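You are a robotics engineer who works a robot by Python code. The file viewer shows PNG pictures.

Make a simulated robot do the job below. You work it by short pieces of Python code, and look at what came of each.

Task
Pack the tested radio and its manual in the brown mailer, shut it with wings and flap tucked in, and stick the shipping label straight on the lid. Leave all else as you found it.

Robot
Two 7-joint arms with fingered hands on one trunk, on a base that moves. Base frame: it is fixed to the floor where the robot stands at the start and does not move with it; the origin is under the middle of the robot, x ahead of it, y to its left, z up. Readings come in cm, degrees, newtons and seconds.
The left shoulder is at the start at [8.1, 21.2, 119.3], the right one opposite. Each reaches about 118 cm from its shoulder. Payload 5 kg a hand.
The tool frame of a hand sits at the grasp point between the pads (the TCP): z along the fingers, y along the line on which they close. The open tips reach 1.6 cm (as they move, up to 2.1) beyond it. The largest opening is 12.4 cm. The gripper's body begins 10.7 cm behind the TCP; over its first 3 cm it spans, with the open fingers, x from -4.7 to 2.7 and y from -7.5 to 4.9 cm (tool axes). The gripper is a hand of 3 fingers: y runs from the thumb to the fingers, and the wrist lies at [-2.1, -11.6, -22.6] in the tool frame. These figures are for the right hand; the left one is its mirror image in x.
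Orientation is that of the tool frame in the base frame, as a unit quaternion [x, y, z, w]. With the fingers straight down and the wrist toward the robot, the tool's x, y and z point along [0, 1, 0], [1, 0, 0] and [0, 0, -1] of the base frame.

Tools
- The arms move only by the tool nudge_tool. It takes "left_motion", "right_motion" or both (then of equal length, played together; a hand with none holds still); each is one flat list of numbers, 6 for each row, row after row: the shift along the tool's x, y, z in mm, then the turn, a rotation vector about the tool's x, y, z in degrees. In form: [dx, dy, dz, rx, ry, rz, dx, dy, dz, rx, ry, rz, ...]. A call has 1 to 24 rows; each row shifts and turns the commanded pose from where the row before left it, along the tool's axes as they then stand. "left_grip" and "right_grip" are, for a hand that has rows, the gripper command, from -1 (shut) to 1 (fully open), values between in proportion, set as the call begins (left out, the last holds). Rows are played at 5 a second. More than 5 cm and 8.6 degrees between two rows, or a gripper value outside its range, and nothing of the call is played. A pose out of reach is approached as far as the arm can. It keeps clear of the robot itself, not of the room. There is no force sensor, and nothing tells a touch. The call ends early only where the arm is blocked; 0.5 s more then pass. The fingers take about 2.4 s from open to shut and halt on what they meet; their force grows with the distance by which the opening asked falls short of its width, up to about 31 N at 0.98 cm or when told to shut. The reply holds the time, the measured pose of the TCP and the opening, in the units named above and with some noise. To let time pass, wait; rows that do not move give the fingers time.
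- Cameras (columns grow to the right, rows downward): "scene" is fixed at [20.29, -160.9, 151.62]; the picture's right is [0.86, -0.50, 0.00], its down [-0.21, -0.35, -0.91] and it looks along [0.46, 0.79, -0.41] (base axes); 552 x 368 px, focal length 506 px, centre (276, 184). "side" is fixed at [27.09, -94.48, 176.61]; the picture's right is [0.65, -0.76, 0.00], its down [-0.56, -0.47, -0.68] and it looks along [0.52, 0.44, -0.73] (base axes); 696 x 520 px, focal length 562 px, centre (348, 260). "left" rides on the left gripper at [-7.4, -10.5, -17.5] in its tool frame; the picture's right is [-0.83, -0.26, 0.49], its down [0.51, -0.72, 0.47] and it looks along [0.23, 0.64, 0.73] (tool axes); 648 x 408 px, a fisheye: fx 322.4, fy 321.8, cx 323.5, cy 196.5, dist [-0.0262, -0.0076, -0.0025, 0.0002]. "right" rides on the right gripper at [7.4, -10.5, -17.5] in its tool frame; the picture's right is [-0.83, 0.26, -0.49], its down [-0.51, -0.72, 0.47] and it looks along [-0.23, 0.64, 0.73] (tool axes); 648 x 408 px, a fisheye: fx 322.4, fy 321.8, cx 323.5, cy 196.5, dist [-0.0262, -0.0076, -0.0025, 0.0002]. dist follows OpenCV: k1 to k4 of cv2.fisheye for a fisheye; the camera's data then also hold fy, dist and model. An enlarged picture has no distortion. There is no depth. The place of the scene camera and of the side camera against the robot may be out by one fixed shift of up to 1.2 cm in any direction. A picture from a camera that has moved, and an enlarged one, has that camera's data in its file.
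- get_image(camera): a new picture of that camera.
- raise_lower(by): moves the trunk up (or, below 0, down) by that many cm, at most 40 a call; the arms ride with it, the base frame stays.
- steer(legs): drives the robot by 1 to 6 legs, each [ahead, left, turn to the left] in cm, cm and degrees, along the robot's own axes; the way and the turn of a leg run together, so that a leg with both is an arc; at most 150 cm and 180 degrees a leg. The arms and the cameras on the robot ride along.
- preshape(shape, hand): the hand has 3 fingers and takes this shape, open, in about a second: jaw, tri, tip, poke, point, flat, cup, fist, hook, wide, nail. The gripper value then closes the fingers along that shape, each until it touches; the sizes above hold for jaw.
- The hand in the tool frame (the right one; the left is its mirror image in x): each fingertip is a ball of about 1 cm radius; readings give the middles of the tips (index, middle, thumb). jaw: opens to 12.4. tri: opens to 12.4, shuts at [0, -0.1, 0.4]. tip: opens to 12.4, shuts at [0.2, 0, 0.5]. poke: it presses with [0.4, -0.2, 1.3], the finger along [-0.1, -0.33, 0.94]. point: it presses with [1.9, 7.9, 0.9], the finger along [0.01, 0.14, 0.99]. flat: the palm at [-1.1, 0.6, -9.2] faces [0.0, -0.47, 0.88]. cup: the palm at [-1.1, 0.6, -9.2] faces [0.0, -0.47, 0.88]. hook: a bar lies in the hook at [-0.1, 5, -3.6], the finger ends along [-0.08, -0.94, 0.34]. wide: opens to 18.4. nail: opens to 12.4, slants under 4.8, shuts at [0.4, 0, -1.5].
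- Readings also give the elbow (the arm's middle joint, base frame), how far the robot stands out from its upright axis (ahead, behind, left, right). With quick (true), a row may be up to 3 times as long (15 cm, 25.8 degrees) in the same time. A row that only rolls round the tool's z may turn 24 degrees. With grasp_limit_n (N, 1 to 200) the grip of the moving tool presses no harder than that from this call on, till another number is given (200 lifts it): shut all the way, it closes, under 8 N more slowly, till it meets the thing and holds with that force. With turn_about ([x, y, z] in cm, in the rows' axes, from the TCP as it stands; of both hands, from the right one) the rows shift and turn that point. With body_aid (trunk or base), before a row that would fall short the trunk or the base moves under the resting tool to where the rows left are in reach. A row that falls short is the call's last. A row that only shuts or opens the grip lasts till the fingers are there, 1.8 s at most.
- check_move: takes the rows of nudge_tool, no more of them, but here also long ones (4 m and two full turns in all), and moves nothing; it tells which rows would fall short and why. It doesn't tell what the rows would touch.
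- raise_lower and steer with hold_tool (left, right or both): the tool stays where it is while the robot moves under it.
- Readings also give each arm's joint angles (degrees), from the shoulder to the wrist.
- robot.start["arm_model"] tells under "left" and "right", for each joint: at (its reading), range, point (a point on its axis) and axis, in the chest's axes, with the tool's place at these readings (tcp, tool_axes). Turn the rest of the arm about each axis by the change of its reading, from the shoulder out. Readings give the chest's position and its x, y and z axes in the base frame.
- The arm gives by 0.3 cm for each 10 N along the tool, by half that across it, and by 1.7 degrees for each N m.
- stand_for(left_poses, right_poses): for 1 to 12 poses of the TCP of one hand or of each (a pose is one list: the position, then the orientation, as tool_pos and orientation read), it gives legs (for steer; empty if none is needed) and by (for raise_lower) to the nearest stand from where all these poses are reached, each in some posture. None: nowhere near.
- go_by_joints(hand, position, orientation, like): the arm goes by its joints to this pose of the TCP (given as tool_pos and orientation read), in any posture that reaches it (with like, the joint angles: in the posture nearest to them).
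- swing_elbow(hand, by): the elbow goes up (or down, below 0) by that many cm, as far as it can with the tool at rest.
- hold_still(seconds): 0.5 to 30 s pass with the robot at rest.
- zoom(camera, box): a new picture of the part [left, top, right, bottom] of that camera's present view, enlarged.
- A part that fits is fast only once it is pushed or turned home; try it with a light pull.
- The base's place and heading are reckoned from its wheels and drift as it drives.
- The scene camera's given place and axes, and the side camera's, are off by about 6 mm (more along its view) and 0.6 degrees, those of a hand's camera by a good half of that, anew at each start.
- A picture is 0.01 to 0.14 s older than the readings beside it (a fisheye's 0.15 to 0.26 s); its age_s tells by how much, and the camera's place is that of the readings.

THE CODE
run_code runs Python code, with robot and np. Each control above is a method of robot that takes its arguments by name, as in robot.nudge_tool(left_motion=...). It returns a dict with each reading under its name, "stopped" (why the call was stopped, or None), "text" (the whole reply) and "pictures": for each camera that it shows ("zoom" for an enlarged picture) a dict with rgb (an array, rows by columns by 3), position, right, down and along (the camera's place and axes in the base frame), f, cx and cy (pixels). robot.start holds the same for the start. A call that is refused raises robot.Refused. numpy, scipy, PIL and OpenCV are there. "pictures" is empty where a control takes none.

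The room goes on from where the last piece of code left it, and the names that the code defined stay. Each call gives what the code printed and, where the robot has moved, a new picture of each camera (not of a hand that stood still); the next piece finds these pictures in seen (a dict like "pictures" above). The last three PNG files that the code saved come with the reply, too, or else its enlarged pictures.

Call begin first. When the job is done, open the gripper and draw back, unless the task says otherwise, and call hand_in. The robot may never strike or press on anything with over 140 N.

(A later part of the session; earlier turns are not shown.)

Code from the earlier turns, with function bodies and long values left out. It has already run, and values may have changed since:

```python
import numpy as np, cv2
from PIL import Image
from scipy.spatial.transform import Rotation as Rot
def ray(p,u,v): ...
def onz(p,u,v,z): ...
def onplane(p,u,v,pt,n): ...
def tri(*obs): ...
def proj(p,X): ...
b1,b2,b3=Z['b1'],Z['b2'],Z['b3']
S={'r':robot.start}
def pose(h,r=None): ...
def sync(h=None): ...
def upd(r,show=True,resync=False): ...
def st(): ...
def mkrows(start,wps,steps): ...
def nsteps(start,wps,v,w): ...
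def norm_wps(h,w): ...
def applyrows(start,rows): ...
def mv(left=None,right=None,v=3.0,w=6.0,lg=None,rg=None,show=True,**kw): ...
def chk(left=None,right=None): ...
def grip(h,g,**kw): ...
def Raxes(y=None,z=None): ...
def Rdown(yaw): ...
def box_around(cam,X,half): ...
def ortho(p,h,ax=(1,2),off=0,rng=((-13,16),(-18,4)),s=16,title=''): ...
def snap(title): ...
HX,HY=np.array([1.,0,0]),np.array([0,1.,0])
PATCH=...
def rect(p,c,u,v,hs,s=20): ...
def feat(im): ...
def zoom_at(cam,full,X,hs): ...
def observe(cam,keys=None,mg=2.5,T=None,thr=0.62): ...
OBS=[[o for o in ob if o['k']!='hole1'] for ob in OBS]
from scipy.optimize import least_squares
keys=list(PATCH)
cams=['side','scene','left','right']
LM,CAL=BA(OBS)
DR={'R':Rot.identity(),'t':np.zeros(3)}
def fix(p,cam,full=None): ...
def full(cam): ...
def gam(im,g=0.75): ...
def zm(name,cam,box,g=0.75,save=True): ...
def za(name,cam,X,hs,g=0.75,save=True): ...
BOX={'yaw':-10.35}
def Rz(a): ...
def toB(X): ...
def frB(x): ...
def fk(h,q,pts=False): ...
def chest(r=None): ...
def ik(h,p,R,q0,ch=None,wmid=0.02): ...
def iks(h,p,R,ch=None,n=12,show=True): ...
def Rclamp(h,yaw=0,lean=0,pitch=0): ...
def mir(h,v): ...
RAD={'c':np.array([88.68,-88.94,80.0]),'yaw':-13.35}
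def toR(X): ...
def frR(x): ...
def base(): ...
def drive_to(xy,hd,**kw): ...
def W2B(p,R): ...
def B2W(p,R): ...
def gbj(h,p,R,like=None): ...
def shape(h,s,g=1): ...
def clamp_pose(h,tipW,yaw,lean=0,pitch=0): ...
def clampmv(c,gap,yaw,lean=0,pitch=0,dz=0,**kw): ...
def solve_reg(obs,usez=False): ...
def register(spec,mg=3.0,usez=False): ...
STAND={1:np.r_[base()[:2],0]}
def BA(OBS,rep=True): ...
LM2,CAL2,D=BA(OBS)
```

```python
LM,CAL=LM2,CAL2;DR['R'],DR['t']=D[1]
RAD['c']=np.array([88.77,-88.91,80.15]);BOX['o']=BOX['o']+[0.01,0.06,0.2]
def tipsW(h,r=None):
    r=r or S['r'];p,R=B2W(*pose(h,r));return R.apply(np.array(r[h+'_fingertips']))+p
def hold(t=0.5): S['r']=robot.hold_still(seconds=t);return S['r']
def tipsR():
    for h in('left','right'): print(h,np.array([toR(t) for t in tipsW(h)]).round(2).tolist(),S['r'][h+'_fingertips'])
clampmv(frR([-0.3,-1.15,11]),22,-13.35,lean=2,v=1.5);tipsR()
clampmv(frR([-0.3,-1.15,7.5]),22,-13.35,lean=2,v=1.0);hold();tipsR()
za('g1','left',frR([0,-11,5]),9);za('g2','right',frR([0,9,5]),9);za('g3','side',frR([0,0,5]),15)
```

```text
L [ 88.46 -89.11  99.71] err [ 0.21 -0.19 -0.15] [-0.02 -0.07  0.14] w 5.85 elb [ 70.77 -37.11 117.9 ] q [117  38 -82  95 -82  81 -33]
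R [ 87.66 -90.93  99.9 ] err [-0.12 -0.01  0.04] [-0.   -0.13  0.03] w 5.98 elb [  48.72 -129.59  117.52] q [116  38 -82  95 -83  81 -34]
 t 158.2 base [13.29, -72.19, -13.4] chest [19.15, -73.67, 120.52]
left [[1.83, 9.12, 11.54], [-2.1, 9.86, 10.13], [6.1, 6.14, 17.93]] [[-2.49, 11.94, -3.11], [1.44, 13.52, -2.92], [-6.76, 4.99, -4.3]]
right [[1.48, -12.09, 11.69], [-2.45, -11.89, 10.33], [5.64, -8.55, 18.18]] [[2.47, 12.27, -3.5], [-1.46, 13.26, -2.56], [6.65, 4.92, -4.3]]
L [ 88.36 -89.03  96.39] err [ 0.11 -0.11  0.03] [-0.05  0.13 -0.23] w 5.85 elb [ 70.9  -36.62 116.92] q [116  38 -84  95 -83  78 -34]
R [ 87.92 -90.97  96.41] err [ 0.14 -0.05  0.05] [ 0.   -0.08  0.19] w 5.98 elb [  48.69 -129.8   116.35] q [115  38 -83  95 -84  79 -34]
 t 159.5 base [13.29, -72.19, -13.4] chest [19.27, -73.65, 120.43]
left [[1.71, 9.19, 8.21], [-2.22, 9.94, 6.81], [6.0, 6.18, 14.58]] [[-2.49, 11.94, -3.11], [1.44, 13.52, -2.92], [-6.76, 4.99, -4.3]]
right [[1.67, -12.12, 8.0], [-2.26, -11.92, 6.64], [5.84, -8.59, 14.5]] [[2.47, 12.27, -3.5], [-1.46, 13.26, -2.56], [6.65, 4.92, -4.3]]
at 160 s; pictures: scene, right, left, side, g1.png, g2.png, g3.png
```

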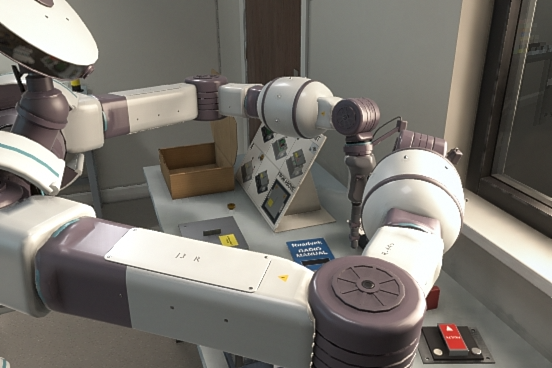

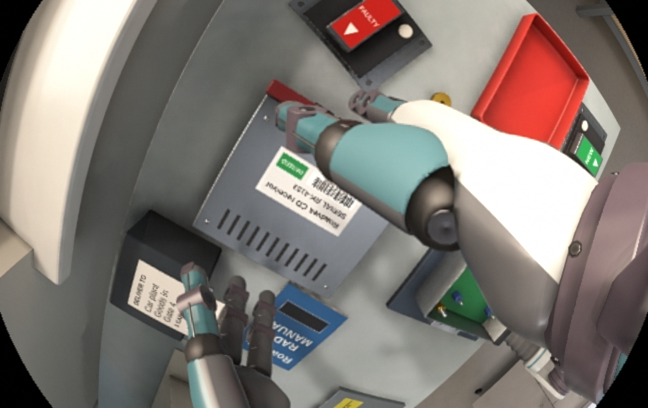

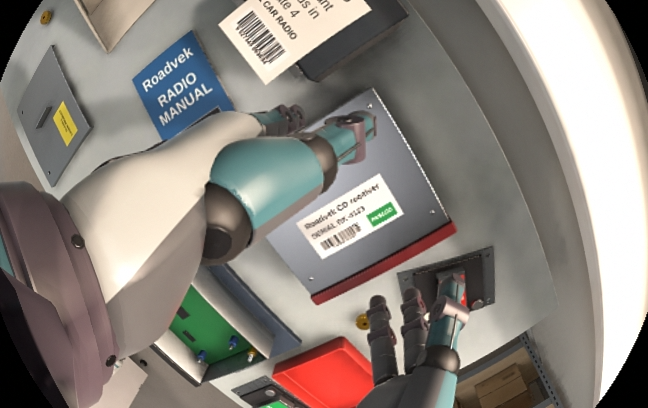

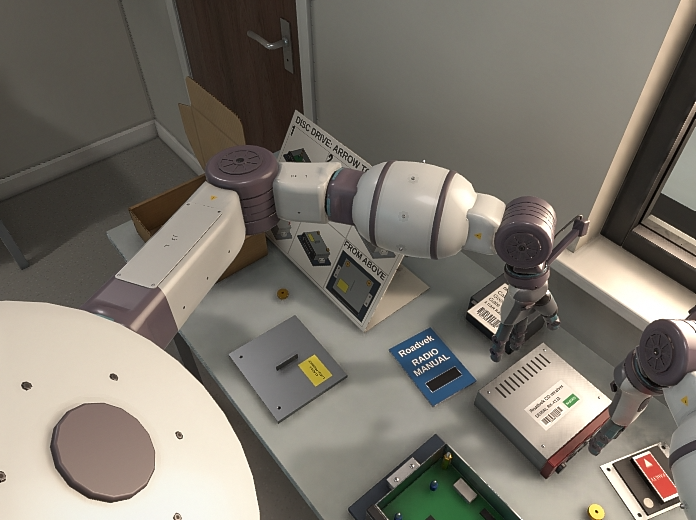

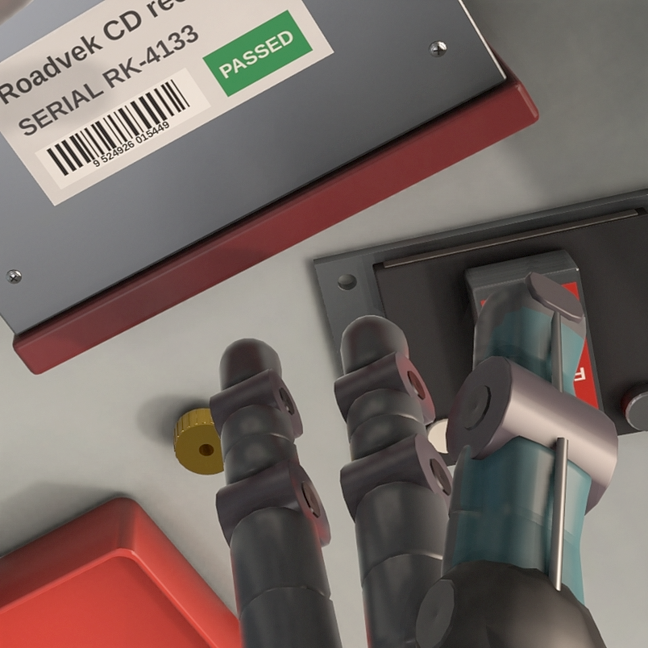

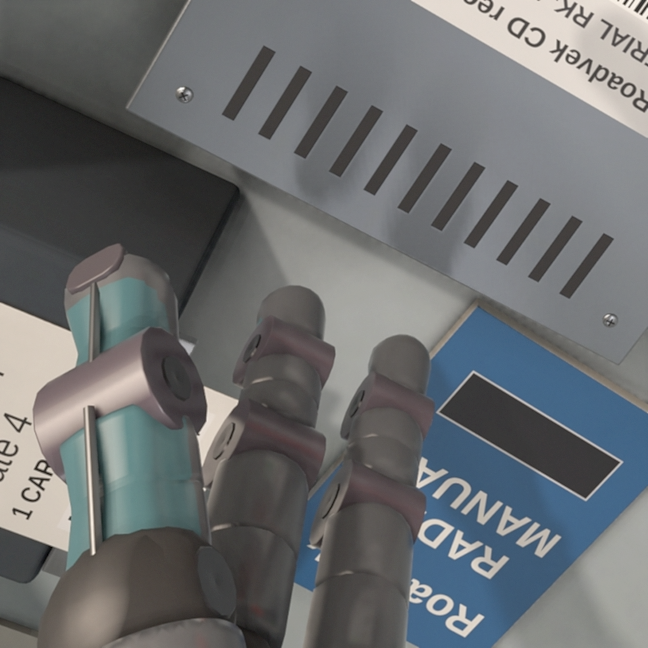

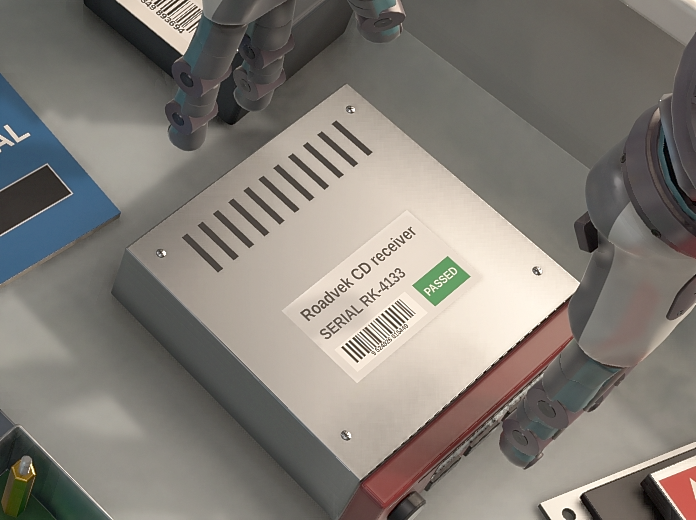

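```python
C0=frR([0,-1.1,3.35])
clampmv(C0,22,-13.35,lean=2,v=0.8);tipsR()
for gap in (20.6,19.8,19.2,18.6,18.0):
    print('gap',gap);clampmv(C0,gap,-13.35,lean=2,v=0.4);tipsR()
```

```text
L [ 88.62 -89.13  92.25] err [ 0.07 -0.19  0.04] [-0.01 -0.02 -0.02] w 5.85 elb [ 70.79 -37.   114.23] q [113  38 -85  94 -86  76 -35]
R [ 87.96 -91.08  92.29] err [-0.12 -0.14  0.08] [-0.   -0.13  0.03] w 5.98 elb [  48.2  -129.44  113.9 ] q [112  38 -84  95 -86  76 -35]
 t 161.6 base [13.29, -72.19, -13.4] chest [19.27, -73.64, 120.43]
left [[2.01, 9.13, 4.08], [-1.92, 9.88, 2.67], [6.27, 6.14, 10.47]] [[-2.49, 11.94, -3.11], [1.44, 13.52, -2.92], [-6.76, 4.99, -4.3]]
right [[1.81, -12.17, 4.08], [-2.12, -11.97, 2.72], [5.97, -8.63, 10.57]] [[2.47, 12.27, -3.5], [-1.46, 13.26, -2.56], [6.65, 4.92, -4.3]]
gap 20.6
L [ 88.6  -89.75  92.15] err [ 0.21 -0.13 -0.06] [0.19 0.01 0.07] w 5.85 elb [ 70.88 -37.49 114.27] q [113  37 -85  94 -86  76 -34]
R [ 88.18 -90.27  92.21] err [-0.06 -0.01 -0.  ] [-0.   -0.13  0.03] w 5.98 elb [  49.04 -129.12  114.24] q [112  37 -84  94 -86  76 -34]
 t 162.5 base [13.29, -72.19, -13.4] chest [19.27, -73.64, 120.43]
left [[2.11, 8.68, 3.97], [-1.83, 9.3, 2.61], [6.38, 5.54, 10.38]] [[-2.5, 12.04, -3.19], [1.44, 13.52, -2.92], [-6.76, 4.99, -4.3]]
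right [[1.84, -11.33, 4.0], [-2.09, -11.13, 2.64], [6.0, -7.79, 10.49]] [[2.47, 12.27, -3.5], [-1.46, 13.26, -2.56], [6.65, 4.92, -4.3]]
gap 19.8
L [ 88.55 -90.2   92.18] err [ 0.25 -0.19 -0.03] [0.1  0.12 0.03] w 5.85 elb [ 70.65 -38.   114.2 ] q [113  37 -85  94 -86  76 -34]
R [ 88.24 -90.01  92.15] err [-0.09 -0.14 -0.06] [-0.09 -0.02  0.08] w 5.98 elb [  49.17 -128.8   114.15] q [112  37 -84  94 -87  76 -34]
 t 163.3 base [13.29, -72.19, -13.4] chest [19.27, -73.67, 120.43]
left [[2.19, 8.58, 3.98], [-1.78, 8.84, 2.62], [6.44, 5.09, 10.39]] [[-2.53, 12.25, -3.49], [1.44, 13.52, -2.92], [-6.76, 4.99, -4.3]]
right [[1.83, -11.08, 3.95], [-1.93, -11.08, 2.58], [6.0, -7.52, 10.44]] [[2.47, 12.27, -3.5], [-1.29, 13.39, -2.71], [6.65, 4.92, -4.3]]
gap 19.2
L [ 88.37 -90.42  92.26] err [ 0.14 -0.12  0.05] [0.26 0.1  0.03] w 5.85 elb [ 71.18 -38.14 114.38] q [113  36 -85  94 -86  76 -34]
R [ 88.28 -89.69  92.33] err [-0.12 -0.11  0.12] [-0.1  -0.12  0.03] w 5.87 elb [  49.32 -128.87  113.82] q [112  36 -84  94 -87  76 -34]
 t 164.8 base [13.29, -72.19, -13.4] chest [19.28, -73.63, 120.43]
left [[2.07, 8.51, 4.12], [-1.91, 8.61, 2.73], [6.31, 4.84, 10.48]] [[-2.54, 12.32, -3.64], [1.44, 13.52, -2.92], [-6.76, 4.99, -4.3]]
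right [[1.77, -10.91, 4.15], [-2.05, -11.0, 2.74], [5.96, -7.2, 10.63]] [[2.44, 12.34, -3.63], [-1.39, 13.54, -2.9], [6.65, 4.92, -4.3]]
gap 18.6
L [ 88.36 -90.54  92.15] err [ 0.2   0.05 -0.06] [ 0.47  0.13 -0.13] w 5.75 elb [ 70.81 -38.1  114.48] q [113  36 -85  94 -86  76 -33]
R [ 88.46 -89.47  92.29] err [-0.01 -0.18  0.08] [-0.69  0.16 -0.13] w 5.93 elb [  49.33 -128.78  114.07] q [112  36 -84  94 -87  77 -33]
 t 165.5 base [13.29, -72.19, -13.4] chest [19.27, -73.66, 120.43]
left [[2.21, 8.41, 4.07], [-1.94, 8.61, 2.61], [6.35, 4.7, 10.38]] [[-2.64, 12.29, -3.66], [1.51, 13.61, -2.96], [-6.76, 4.99, -4.3]]
right [[1.97, -10.7, 4.24], [-1.98, -10.84, 2.81], [6.07, -6.98, 10.64]] [[2.56, 12.29, -3.61], [-1.39, 13.54, -2.9], [6.65, 4.92, -4.3]]
gap 18.0
L [ 88.38 -90.66  92.24] err [0.29 0.23 0.03] [ 1.11 -0.15  0.23] w 5.93 elb [ 71.29 -38.58 114.59] q [113  36 -85  94 -87  76 -33]
R [ 88.61 -89.25  92.29] err [ 0.07 -0.26  0.08] [-0.96  0.09 -0.44] w 5.98 elb [  49.82 -128.47  113.79] q [112  36 -84  94 -87  77 -33]
 t 166.2 base [13.29, -72.19, -13.4] chest [19.28, -73.65, 120.43]
left [[2.21, 8.41, 4.29], [-1.94, 8.6, 2.82], [6.36, 4.65, 10.57]] [[-2.64, 12.29, -3.66], [1.51, 13.61, -2.96], [-6.76, 4.99, -4.3]]
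right [[2.11, -10.69, 4.39], [-1.79, -10.77, 2.84], [6.13, -6.78, 10.68]] [[2.64, 12.32, -3.82], [-1.26, 13.64, -3.01], [6.65, 4.92, -4.3]]
at 166 s; pictures: scene, right, left, side
```

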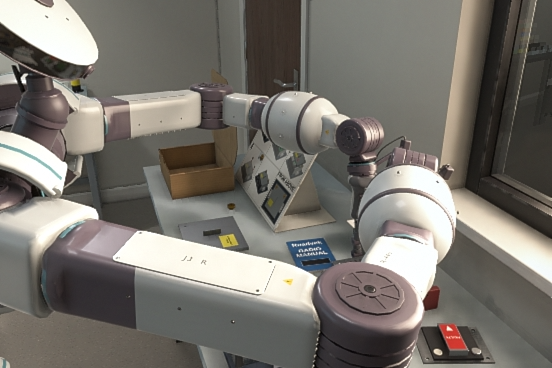

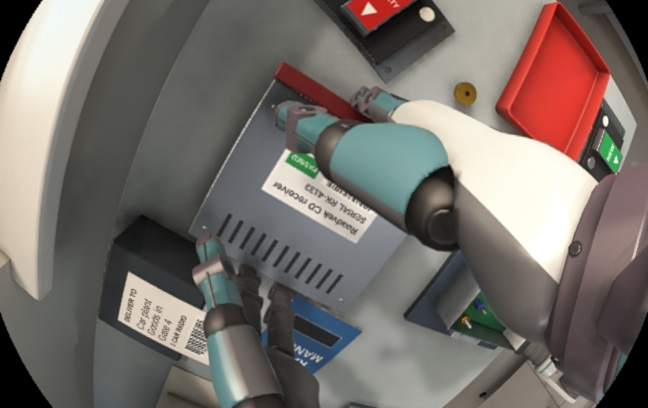

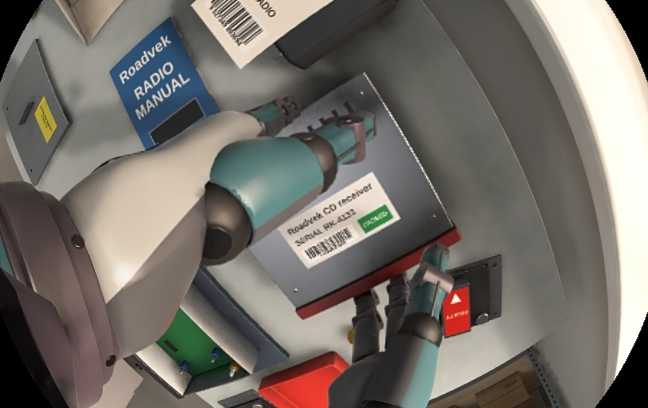

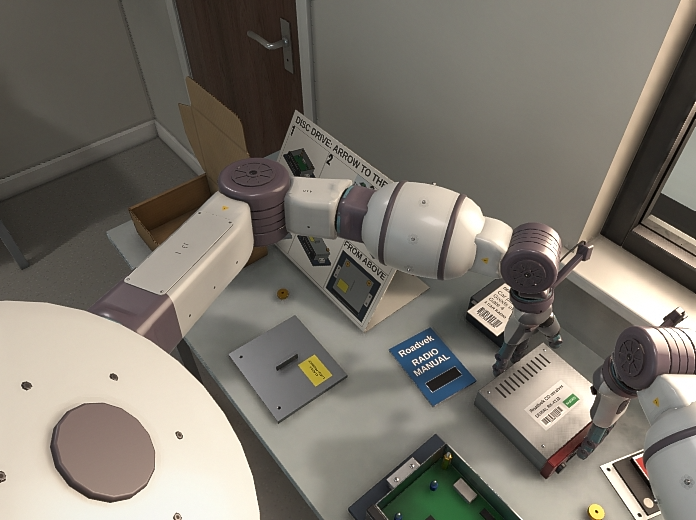

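```python
for gap,ln in ((17.2,3.5),(16.4,5)):
    print('gap',gap);clampmv(C0,gap,-13.35,lean=ln,v=0.3);tipsR()
clampmv(C0+[0,0,1.8],16.4,-13.35,lean=5,v=0.3);hold(1);st();tipsR()
za('g3','side',frR([0,-1,5]),15);za('g1','scene',frR([0,-1,5]),15)
```

```text
gap 17.2
L [ 88.35 -90.74  92.22] err [ 0.29  0.31 -0.25] [ 1.63 -0.16  0.64] w 5.97 elb [ 70.95 -38.11 114.25] q [113  36 -85  94 -86  76 -33]
R [ 88.52 -89.51  92.37] err [-0.06 -0.68 -0.1 ] [-1.29  0.41 -0.38] w 5.99 elb [  49.28 -128.92  113.93] q [112  36 -84  94 -87  76 -34]
 t 167.1 base [13.29, -72.19, -13.4] chest [19.3, -73.67, 120.42]
left [[1.92, 8.28, 4.12], [-1.92, 8.56, 2.65], [6.3, 4.59, 10.42]] [[-2.45, 12.31, -3.74], [1.38, 13.71, -3.15], [-6.76, 4.99, -4.3]]
right [[2.05, -10.72, 4.18], [-1.84, -10.87, 2.72], [6.11, -7.01, 10.61]] [[2.63, 12.34, -3.7], [-1.26, 13.64, -3.01], [6.65, 4.92, -4.3]]
gap 16.4
L [ 88.47 -90.74  92.55] err [ 0.45  0.47 -0.17] [ 2.19 -0.23  0.68] w 5.97 elb [ 70.87 -37.9  114.08] q [112  36 -84  94 -86  75 -33]
R [ 88.63 -89.5   92.57] err [ 0.02 -0.83 -0.15] [-1.85  0.45 -0.49] w 5.99 elb [  49.36 -129.03  113.48] q [112  36 -84  94 -86  76 -34]
 t 167.8 base [13.29, -72.19, -13.4] chest [19.32, -73.67, 120.42]
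left [[2.15, 8.33, 4.16], [-1.71, 8.44, 2.85], [6.41, 4.59, 10.64]] [[-2.58, 12.5, -3.8], [1.27, 13.68, -3.18], [-6.76, 4.99, -4.3]]
right [[2.03, -10.62, 4.19], [-1.78, -10.72, 2.76], [6.2, -6.97, 10.72]] [[2.51, 12.4, -3.74], [-1.3, 13.66, -3.05], [6.65, 4.92, -4.3]]
L [ 88.56 -90.4   94.09] err [ 0.54  0.81 -0.43] [ 2.78 -0.51  0.53] w 5.97 elb [ 71.18 -37.85 115.37] q [115  37 -85  94 -84  76 -33]
R [ 88.37 -89.82  93.96] err [-0.24 -1.15 -0.56] [-2.43  0.79 -0.74] w 5.99 elb [  49.33 -128.87  115.07] q [114  37 -84  94 -85  77 -33]
 t 169.5 base [13.28, -72.19, -13.4] chest [19.37, -73.59, 120.05]
L [ 88.49 -90.5   94.14] err [ 0.47  0.71 -0.38] [ 2.46 -0.16  0.63] w 5.84 elb [ 71.18 -37.97 115.34] q [115  37 -85  94 -84  76 -33]
R [ 88.62 -89.59  94.09] err [ 0.01 -0.92 -0.43] [-2.03  0.69 -0.64] w 5.83 elb [  49.21 -128.96  114.95] q [114  37 -84  94 -85  76 -33]
 t 170.6 base [13.29, -72.19, -13.4] chest [19.35, -73.58, 120.05]
left [[2.03, 7.93, 5.97], [-1.87, 8.04, 4.49], [6.37, 4.83, 12.25]] [[-2.49, 11.97, -3.35], [1.4, 13.3, -2.62], [-6.76, 4.99, -4.3]]
right [[2.21, -10.92, 5.75], [-1.79, -11.22, 4.42], [6.19, -7.08, 12.24]] [[2.74, 12.48, -3.88], [-1.25, 13.79, -3.42], [6.65, 4.92, -4.3]]
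at 171 s; pictures: scene, right, left, side, g3.png, g1.png
```

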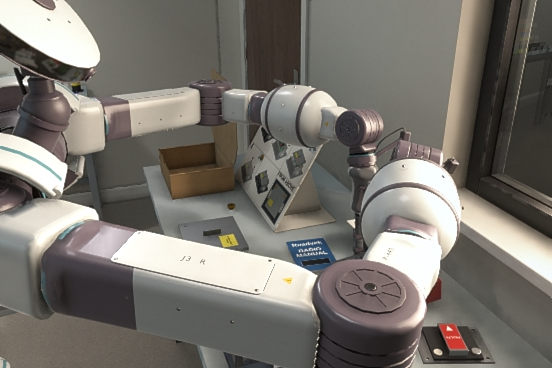

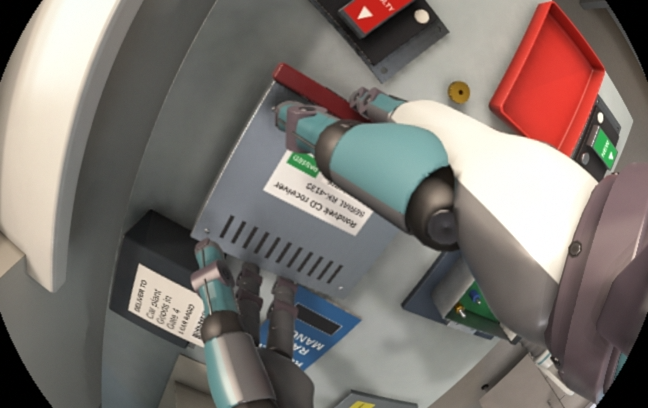

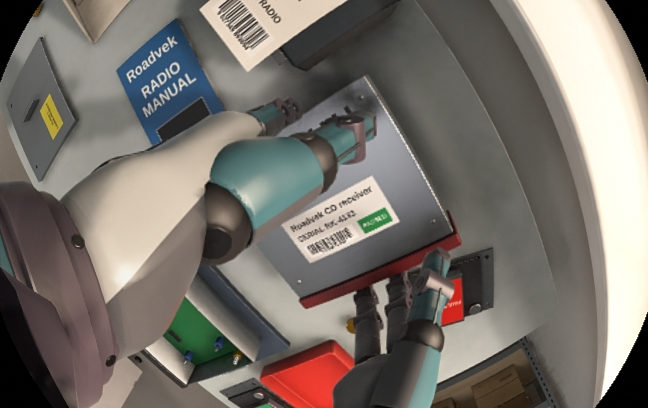

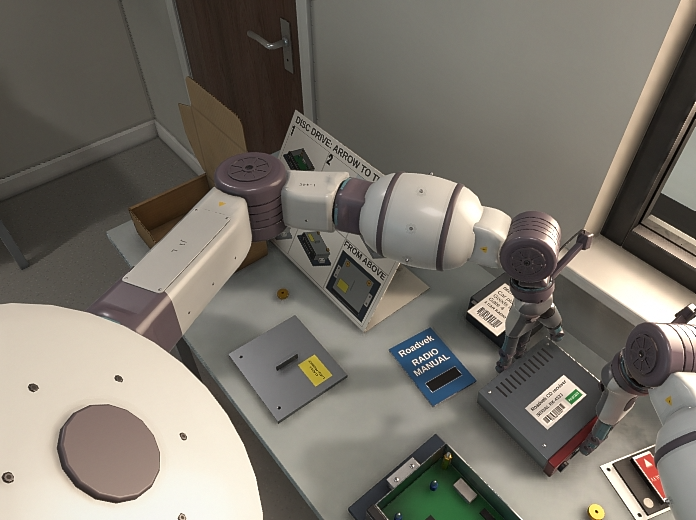

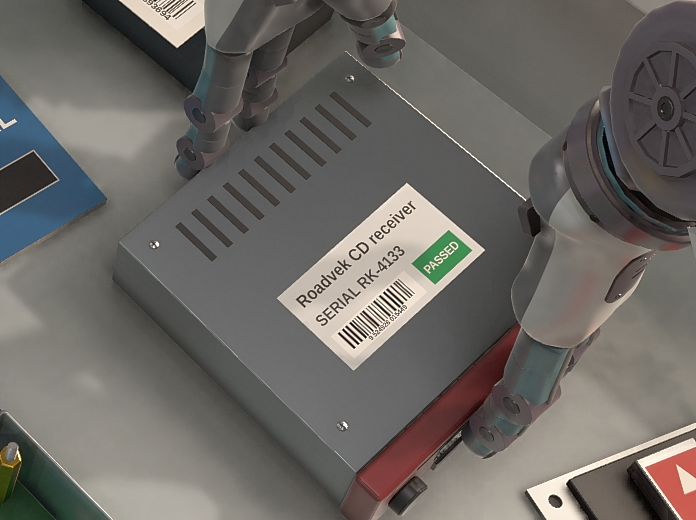

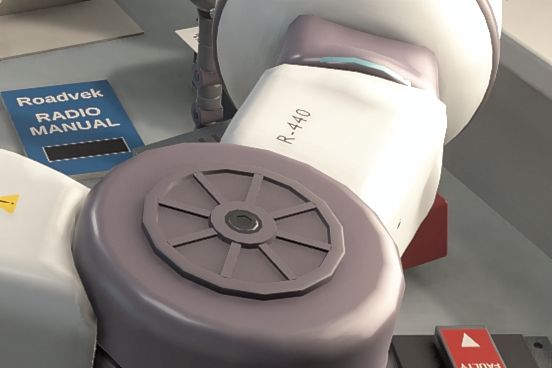

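```python
SCR={'s1':(-7.6,6.28,4.95),'s2':(7.6,6.28,4.95),'s3':(7.6,-6.28,4.95),'s4':(-7.6,-6.28,4.95)}
def fitpose(obs,model,R0,t0):
    def res(x):
        R=R0*Rot.from_rotvec(np.radians(x[3:]));out=[]
        for k,p,u,v in obs:
            o,d=ray(p,u,v);w=R.apply(model[k])+t0+x[:3]-o;out+=list(w-d*(w@d))
        return np.r_[out,x*0.001]
    s=least_squares(res,np.zeros(6));R=R0*Rot.from_rotvec(np.radians(s.x[3:]))
    print('rms',np.sqrt(np.mean(s.fun[:-6]**2)*3),'t',t0+s.x[:3],'ypr',R.as_euler('ZYX',degrees=True))
    return R,t0+s.x[:3]
za('g1','left',frR([0,-3,6]),12);za('g2','right',frR([0,2,6]),12)
```

```text
at 171 s; pictures: g1.png, g2.png
```

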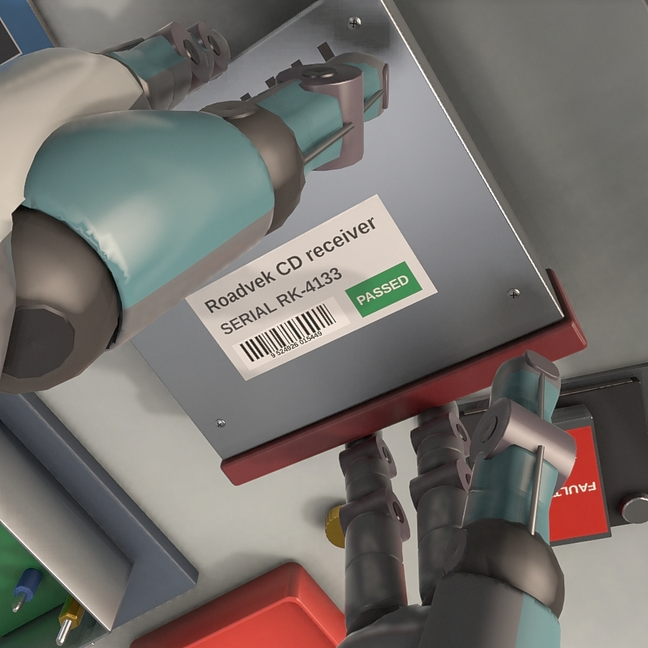

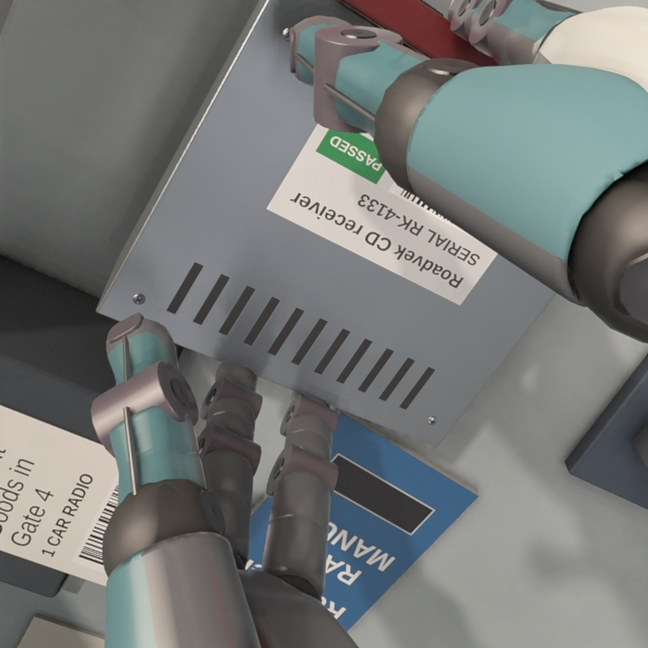

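```python
obs=[('s1',g3,154,244),('s2',g3,350,78),('s4',g3,342,426),('s2',g1,354,22),('s3',g1,514,293),('s4',g1,221,424),('s2',g2,138,298),('s1',g2,432,420)]
Rr,tr=fitpose(obs,SCR,Rz(-13.35),RAD['c'])
for h in('left','right'): print(h,Rr.inv().apply(tipsW(h)-tr))
```

```text
rms 0.06590656496333148 t [ 89.4  -89.4   81.21] ypr [-12.82  -7.68  -0.29]
left [[ 2.02  8.23  4.73]
 [-2.05  8.37  3.78]
 [ 7.14  5.06 10.35]]
right [[  2.   -10.62   4.41]
 [ -2.14 -10.89   3.63]
 [  6.84  -6.86  10.33]]
at 171 s; pictures: none, as the robot has not moved
```

```python
nrm=Rz(-13.35).apply([0,1,0]);pt=np.array([88.68,-88.94,80])+nrm*(-9.85)
for n,(u,v) in dict(seek_tl=(271,293),band_t=(338,278),band_b=(338,298),mute_tr=(403,267),disp_b=(340,273),disp_t=(340,250),knob_r=(250,292)).items(): print(n,Rz(-13.35).inv().apply(onplane(b2,u,v,pt,nrm)-[88.68,-88.94,80]))
clampmv(C0+[0,0,0.5],16.4,-13.35,lean=5,v=0.2)
clampmv(C0+[0,0,0.3],18.2,-13.35,lean=3,v=0.2)
clampmv(C0+[0,0,0.3],21.5,-13.35,lean=3,v=0.3);hold();tipsR()
za('g3','side',frR([0,-1,5]),15);za('g1','left',frR([0,-3,6]),12);za('g2','right',frR([0,2,6]),12)
```

```text
seek_tl [-4.12 -9.85  1.54]
band_t [ 0.18 -9.85  1.59]
band_b [ 0.34 -9.85  0.11]
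mute_tr [ 4.47 -9.85  1.38]
disp_b [ 0.27 -9.85  1.93]
disp_t [ 0.09 -9.85  3.61]
knob_r [-5.49 -9.85  1.94]
L [ 88.58 -90.61  92.88] err [ 0.56  0.6  -0.34] [ 2.61 -0.22  0.79] w 5.89 elb [ 71.18 -37.86 114.89] q [114  37 -85  94 -85  76 -33]
R [ 88.78 -89.56  93.04] err [ 0.17 -0.89 -0.18] [-2.16  0.87 -0.94] w 5.76 elb [  49.22 -128.92  114.58] q [114  36 -84  94 -85  76 -33]
 t 172.9 base [13.29, -72.19, -13.4] chest [19.35, -73.59, 120.05]
L [ 88.41 -90.29  92.57] err [ 0.26  0.35 -0.12] [ 2.   -0.15  0.64] w 5.73 elb [ 70.99 -37.95 114.68] q [114  36 -86  94 -86  76 -32]
R [ 88.45 -89.94  92.58] err [-0.03 -0.7  -0.11] [-1.75  0.57 -0.69] w 5.62 elb [  49.52 -129.01  114.33] q [114  36 -85  94 -86  77 -33]
 t 174.2 base [13.29, -72.19, -13.4] chest [19.46, -73.7, 120.04]
L [ 88.73 -89.2   92.63] err [ 0.2  -0.17 -0.06] [ 0.06 -0.04  0.18] w 5.87 elb [ 70.92 -36.85 114.37] q [113  38 -85  94 -85  75 -35]
R [ 88.06 -90.75  92.52] err [-0.04  0.1  -0.17] [ 0.1   0.03 -0.08] w 5.99 elb [  48.38 -129.35  113.92] q [113  38 -84  95 -85  76 -35]
 t 176.5 base [13.29, -72.18, -13.4] chest [19.46, -73.67, 120.03]
left [[2.12, 9.49, 4.4], [-1.8, 9.84, 2.94], [6.27, 6.16, 10.77]] [[-2.62, 12.15, -3.52], [1.3, 13.56, -3.01], [-6.76, 4.99, -4.3]]
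right [[1.86, -11.1, 4.17], [-2.04, -12.05, 2.75], [5.99, -8.26, 10.67]] [[2.52, 11.91, -3.04], [-1.37, 13.62, -3.03], [6.65, 4.92, -4.3]]
at 177 s; pictures: scene, right, left, side, g3.png, g1.png, g2.png
```

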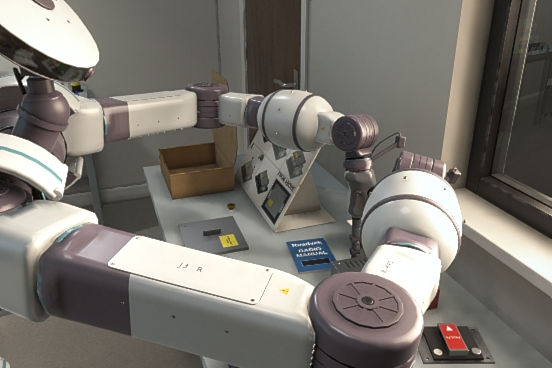

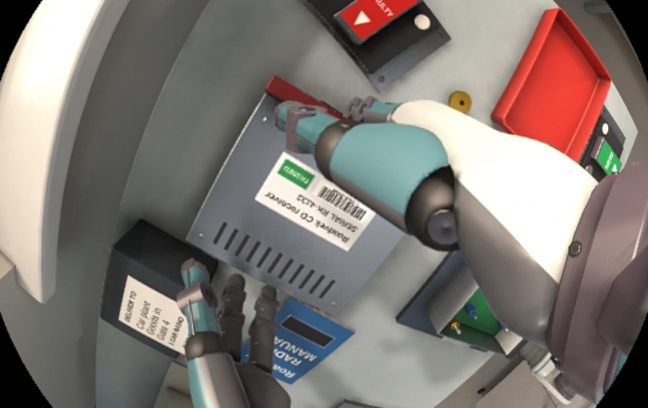

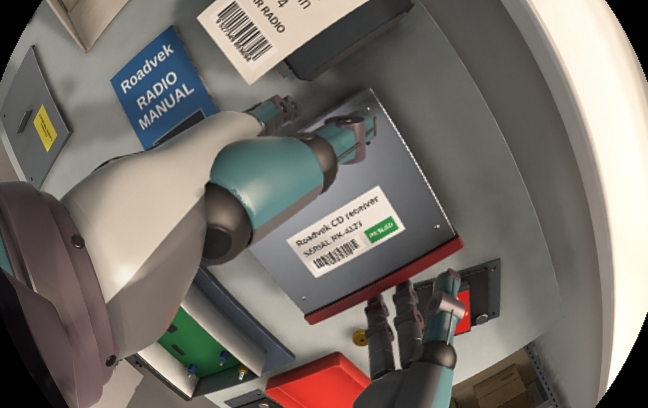

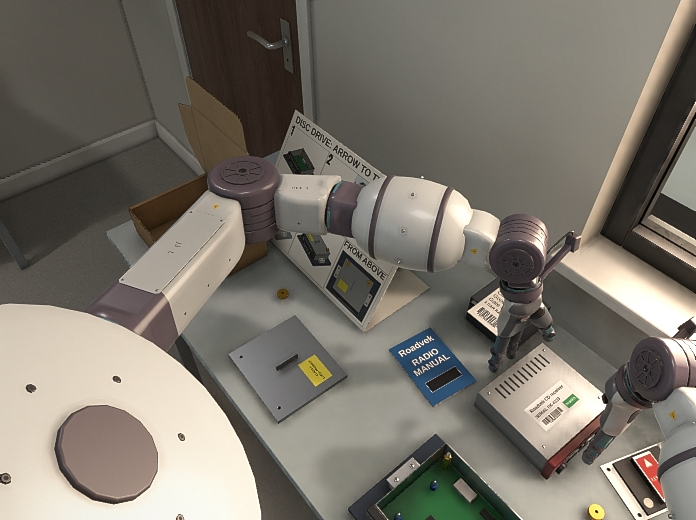

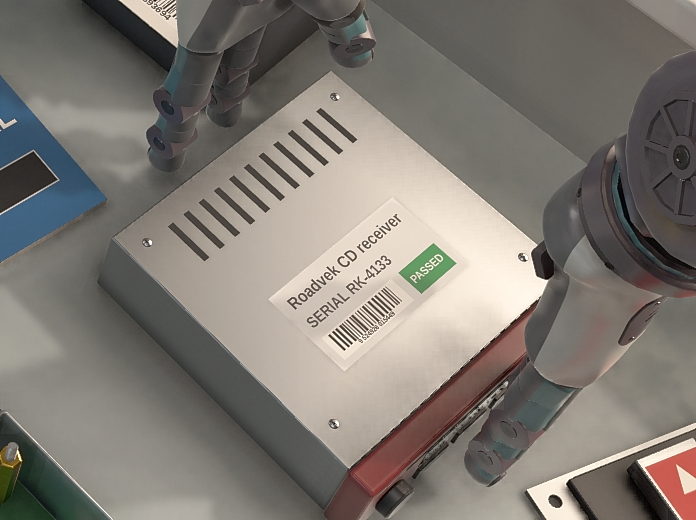

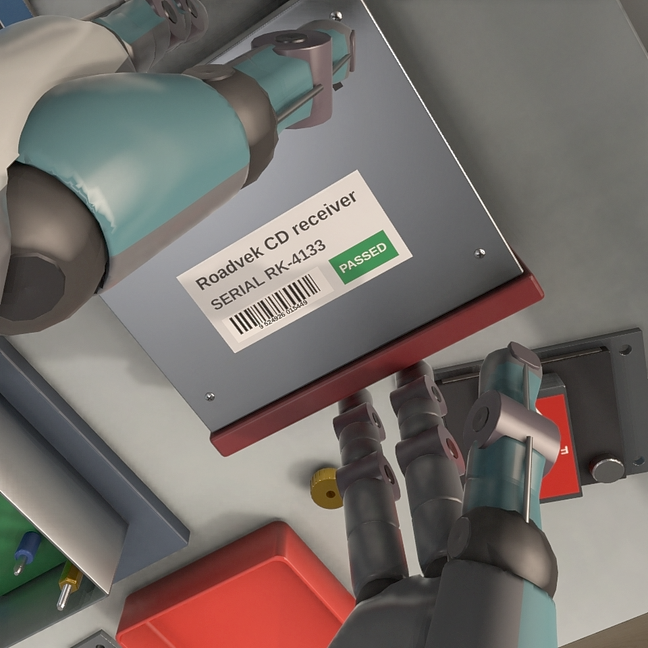

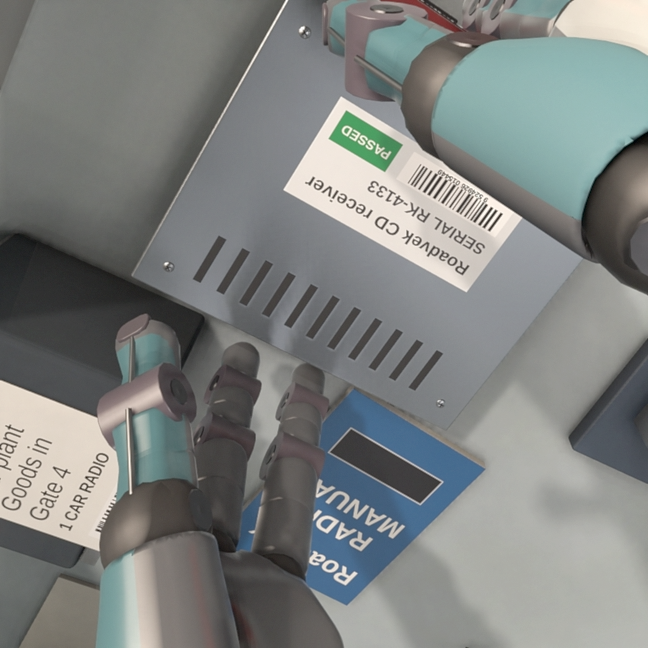

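```python
obs=[('s1',g3,147,242),('s2',g3,335,97),('s3',g3,523,257),('s4',g3,333,423),('s2',g1,336,16),('s3',g1,479,253),('s4',g1,210,396),('s2',g2,169,266),('s1',g2,440,403),('s3',g2,304,32)]
Rr,tr=fitpose(obs,SCR,Rz(-13.35),RAD['c'])
RAD['c']=np.r_[tr[:2],80.15];RAD['yaw']=Rr.as_euler('ZYX',degrees=True)[0]
def clampmv(c,gap,yaw,lean=0,pitch=0,dz=0,toe=3.2,**kw):
    d=Rz(yaw).apply([0,gap/2,0])
    return mv(left=clamp_pose('left',np.array(c)+d+[0,0,dz/2],yaw+toe,lean,pitch),right=clamp_pose('right',np.array(c)-d-[0,0,dz/2],yaw-toe,lean,pitch),**kw)
C0=frR([-0.5,-1.1,3.1]);Y=RAD['yaw']
clampmv(C0,21.3,Y,lean=3,v=0.4,show=False);tipsR()
for gap,ln in ((19,3),(17.4,4.5),(16.2,6),(15.2,7)):
    print('gap',gap);clampmv(C0,gap,Y,lean=ln,v=0.25);tipsR()
hold(1);st();tipsR()
Image.fromarray(np.zeros((4,4,3),'u1')).save('x.png')
```

```text
rms 0.06173555887518509 t [ 88.66 -88.94  80.05] ypr [-12.88   0.1   -0.16]
left [[1.68, 9.46, 3.77], [-2.21, 9.57, 2.34], [6.03, 6.29, 10.18]] [[-2.58, 12.2, -3.54], [1.3, 13.56, -3.01], [-6.76, 4.99, -4.3]]
right [[1.4, -11.2, 3.58], [-2.54, -11.93, 2.16], [5.69, -8.59, 10.08]] [[2.52, 11.91, -3.04], [-1.37, 13.62, -3.03], [6.65, 4.92, -4.3]]
gap 19
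L [ 88.48 -90.36  91.97] err [ 0.29 -0.04 -0.17] [ 0.22 -0.01  0.01] w 5.95 elb [ 70.8  -37.58 114.04] q [113  37 -85  95 -87  74 -30]
R [ 88.25 -89.81  92.1 ] err [-0.09 -0.15 -0.04] [-0.22  0.25 -0.13] w 5.99 elb [  48.85 -129.17  113.83] q [113  37 -84  95 -87  75 -31]
 t 179.1 base [13.29, -72.19, -13.4] chest [19.46, -73.69, 120.03]
left [[1.64, 8.62, 3.63], [-2.13, 8.59, 2.28], [6.13, 5.31, 10.09]] [[-2.46, 12.34, -3.62], [1.3, 13.56, -3.01], [-6.76, 4.99, -4.3]]
right [[1.28, -10.93, 3.79], [-2.59, -10.98, 2.38], [5.66, -7.62, 10.27]] [[2.49, 12.29, -3.6], [-1.37, 13.62, -3.03], [6.65, 4.92, -4.3]]
gap 17.4
L [ 88.44 -90.66  92.21] err [ 0.38  0.21 -0.18] [ 1.08 -0.36 -0.03] w 5.99 elb [ 71.04 -37.56 114.08] q [113  37 -85  96 -87  74 -29]
R [ 88.33 -89.62  92.19] err [-0.12 -0.51 -0.2 ] [-1.43  0.52 -0.18] w 5.99 elb [  49.25 -129.25  113.87] q [112  37 -84  95 -86  75 -31]
 t 180.2 base [13.29, -72.19, -13.4] chest [19.48, -73.66, 120.03]
left [[1.75, 8.46, 3.85], [-2.14, 8.57, 2.24], [6.17, 4.99, 10.29]] [[-2.52, 12.4, -3.84], [1.36, 13.91, -3.23], [-6.76, 4.99, -4.3]]
right [[1.44, -10.8, 3.82], [-2.67, -10.93, 2.46], [5.69, -7.42, 10.34]] [[2.62, 12.36, -3.67], [-1.48, 13.71, -3.22], [6.65, 4.92, -4.3]]
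gap 16.2
L [ 88.45 -90.64  92.42] err [ 0.49  0.57 -0.22] [ 1.92 -0.23  0.32] w 5.99 elb [ 70.93 -37.12 113.79] q [113  37 -85  96 -87  74 -29]
R [ 88.51 -89.7   92.23] err [-0.01 -0.94 -0.41] [-2.47  0.84 -0.34] w 5.99 elb [  48.88 -129.23  113.48] q [112  37 -84  95 -86  75 -31]
 t 181.1 base [13.29, -72.19, -13.4] chest [19.5, -73.7, 120.03]
left [[1.66, 8.39, 3.92], [-2.18, 8.34, 2.43], [6.13, 5.03, 10.39]] [[-2.52, 12.4, -3.84], [1.32, 13.76, -3.19], [-6.76, 4.99, -4.3]]
right [[1.4, -10.71, 3.79], [-2.41, -10.77, 2.41], [5.87, -7.46, 10.33]] [[2.41, 12.32, -3.62], [-1.39, 13.65, -3.1], [6.65, 4.92, -4.3]]
gap 15.2
L [ 88.65 -90.7   92.42] err [ 0.77  0.84 -0.38] [ 2.99 -0.57  0.01] w 5.99 elb [ 70.95 -37.05 114.21] q [113  37 -85  95 -86  73 -30]
R [ 88.47 -89.67  92.55] err [-0.11 -1.24 -0.25] [-2.79  0.84 -0.7 ] w 5.99 elb [  48.66 -129.57  113.59] q [112  37 -84  95 -86  74 -31]
 t 182.0 base [13.29, -72.19, -13.4] chest [19.43, -73.5, 120.22]
left [[2.01, 8.23, 4.05], [-1.9, 8.36, 2.45], [6.38, 4.98, 10.43]] [[-2.57, 12.23, -3.77], [1.32, 13.76, -3.19], [-6.76, 4.99, -4.3]]
right [[1.43, -10.77, 4.01], [-2.41, -10.66, 2.65], [5.78, -7.46, 10.59]] [[2.54, 12.4, -3.76], [-1.3, 13.63, -3.15], [6.65, 4.92, -4.3]]
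L [ 88.71 -90.57  92.45] err [ 0.83  0.97 -0.35] [ 3.45 -0.69  0.34] w 5.99 elb [ 70.83 -37.1  114.61] q [113  38 -86  96 -86  73 -29]
R [ 88.59 -89.79  92.51] err [ 0.01 -1.36 -0.29] [-3.36  1.22 -0.55] w 5.86 elb [  48.82 -129.31  113.84] q [112  37 -84  95 -86  74 -31]
 t 183.0 base [13.29, -72.19, -13.4] chest [19.46, -73.51, 120.21]
left [[2.05, 8.17, 4.08], [-1.95, 8.32, 2.54], [6.37, 5.17, 10.51]] [[-2.62, 12.15, -3.48], [1.37, 13.64, -2.97], [-6.76, 4.99, -4.3]]
right [[1.55, -10.54, 4.17], [-2.22, -10.58, 2.74], [5.94, -7.55, 10.6]] [[2.5, 12.1, -3.48], [-1.26, 13.46, -2.92], [6.65, 4.92, -4.3]]
at 183 s; pictures: scene, right, left, side
```

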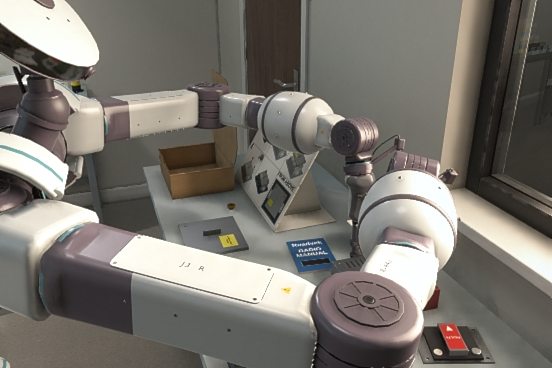

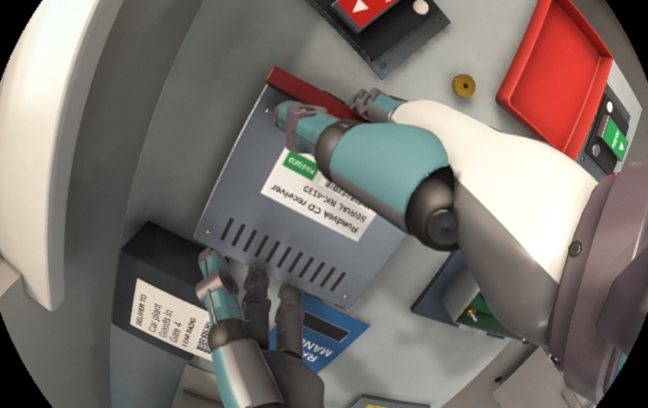

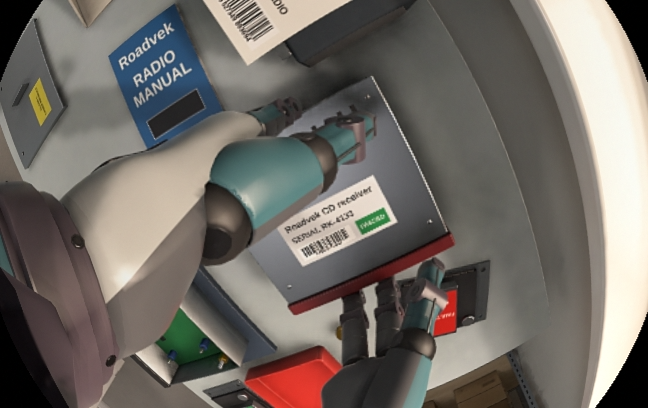

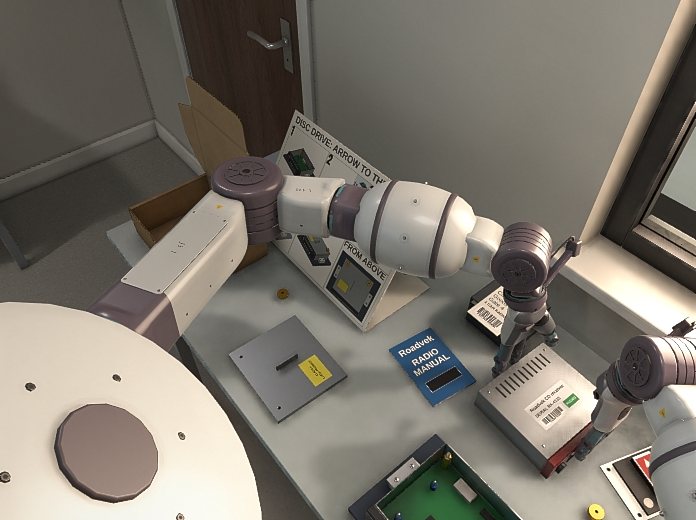

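```python
RP={'a':((-2.2,-2.0,4.95),2.0),'b':((2.6,-2.3,4.95),2.0),'v1':((-5.8,4.6,4.95),2.2),'v2':((5.8,4.6,4.95),2.2),'s3':((7.6,-6.28,4.95),0.8),'s4':((-7.6,-6.28,4.95),0.8)}
RREF={k:rect(g3,Rr.apply(c)+tr,Rr.apply(HX),Rr.apply(HY),hs) for k,(c,hs) in RP.items()}
def matchp(p,c,u,v,hs,ref,mg):
    im=rect(p,c,u,v,hs+mg);m=cv2.matchTemplate(feat(im),feat(ref),cv2.TM_CCOEFF_NORMED)
    _,sc,_,(i,j)=cv2.minMaxLoc(m)
    if i in(0,m.shape[1]-1) or j in (0,m.shape[0]-1): return 0,c
    di=(m[j,i-1]-m[j,i+1])/(2*(m[j,i-1]-2*m[j,i]+m[j,i+1]));dj=(m[j-1,i]-m[j+1,i])/(2*(m[j-1,i]-2*m[j,i]+m[j+1,i]))
    return sc,c+(i+di-(m.shape[1]-1)/2)/20*u-(j+dj-(m.shape[0]-1)/2)/20*v
def track(R,t,camsl=('side','left','right'),mg=1.6,save=False):
    pics={c:za('t_'+c,c,R.apply([0,0,5])+t,13,save=save) for c in camsl}
    for it,m in enumerate((mg,0.45)):
        obs=[];lab=[]
        for c,p in pics.items():
            for k,(x,hs) in RP.items():
                if it==0 and k[0]=='v': continue
                sc,X=matchp(p,R.apply(x)+t,R.apply(HX),R.apply(HY),hs,RREF[k],m)
                if sc>0.72: obs.append((k,p,*proj(p,X)));lab.append(c[0]+k)
        print(lab,end=' ');R,t=fitpose(obs,{k:v[0] for k,v in RP.items()},R,t)
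    for h in('left','right'): print('  ',h,R.inv().apply(tipsW(h)-t)[:2].round(2).tolist())
    return R,t
Rr,tr=track(Rr,tr)
clampmv(C0+[0,0,2.2],15.2,Y,lean=7,v=0.3);hold(1);st()
Rr,tr=track(Rr,tr+[0,0,1.7])
hold(5)
Rr,tr=track(Rr,tr,save=True)
```

```text
['sa', 'sb', 'ss3', 'ss4', 'la', 'lb', 'ls3', 'ra'] rms 0.5544727356719303 t [ 88.46 -87.78  80.75] ypr [-9.58  1.79  9.89]
['sa', 'sv1', 'ss4', 'la', 'ls4', 'ra'] rms 0.10546886068087978 t [ 88.66 -88.87  80.  ] ypr [-13.03   1.22   0.26]
   left [[1.96, 8.12, 4.23], [-2.01, 8.25, 2.62]]
   right [[1.51, -10.59, 4.4], [-2.23, -10.64, 2.9]]
L [ 88.7  -90.41  94.64] err [ 0.82  1.13 -0.36] [ 3.46 -0.54  0.38] w 5.86 elb [ 70.67 -37.19 115.24] q [114  38 -84  96 -85  75 -29]
R [ 88.49 -89.74  94.6 ] err [-0.09 -1.31 -0.4 ] [-3.01  1.13 -0.69] w 5.91 elb [  48.78 -129.6   115.04] q [113  38 -83  96 -86  76 -30]
 t 185.1 base [13.29, -72.19, -13.4] chest [19.48, -73.51, 120.21]
L [ 88.65 -90.41  94.69] err [ 0.77  1.13 -0.31] [ 3.41 -0.49  0.21] w 5.99 elb [ 70.66 -37.33 115.51] q [114  38 -84  96 -85  75 -29]
R [ 88.54 -89.72  94.63] err [-0.04 -1.29 -0.37] [-3.13  0.99 -0.66] w 6.0 elb [  48.78 -129.6   115.04] q [113  37 -83  96 -86  76 -30]
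 t 186.1 base [13.29, -72.19, -13.4] chest [19.41, -73.64, 120.27]
['sa', 'sb', 'ss3', 'ss4', 'la', 'lb', 'ls3', 'ra'] rms 0.4658086783155051 t [ 88.45 -87.76  82.81] ypr [-10.08   2.73   9.46]
['sa', 'sb', 'sv1', 'ss4', 'la', 'lb', 'ls4', 'ra'] rms 0.07769229002579225 t [ 88.67 -88.75  82.21] ypr [-12.91   1.06   0.57]
   left [[1.79, 8.21, 4.2], [-2.08, 8.36, 2.67]]
   right [[1.49, -10.63, 4.24], [-2.38, -10.71, 2.67]]
['sa', 'sb', 'ss3', 'ss4', 'la', 'lb', 'ls3', 'ra'] rms 0.5742280825976408 t [ 88.53 -88.11  82.64] ypr [-8.98  0.86  5.46]
['sa', 'sv1', 'ss3', 'ss4', 'la', 'ls4'] rms 0.21414772473247762 t [ 88.36 -87.82  82.62] ypr [-8.    3.63  7.14]
   left [[2.75, 7.47, 3.26], [-0.96, 7.64, 1.41]]
   right [[0.94, -11.19, 5.24], [-2.9, -11.15, 3.54]]
at 191 s; pictures: scene, right, left, side, t_side.png, t_left.png, t_right.png
```

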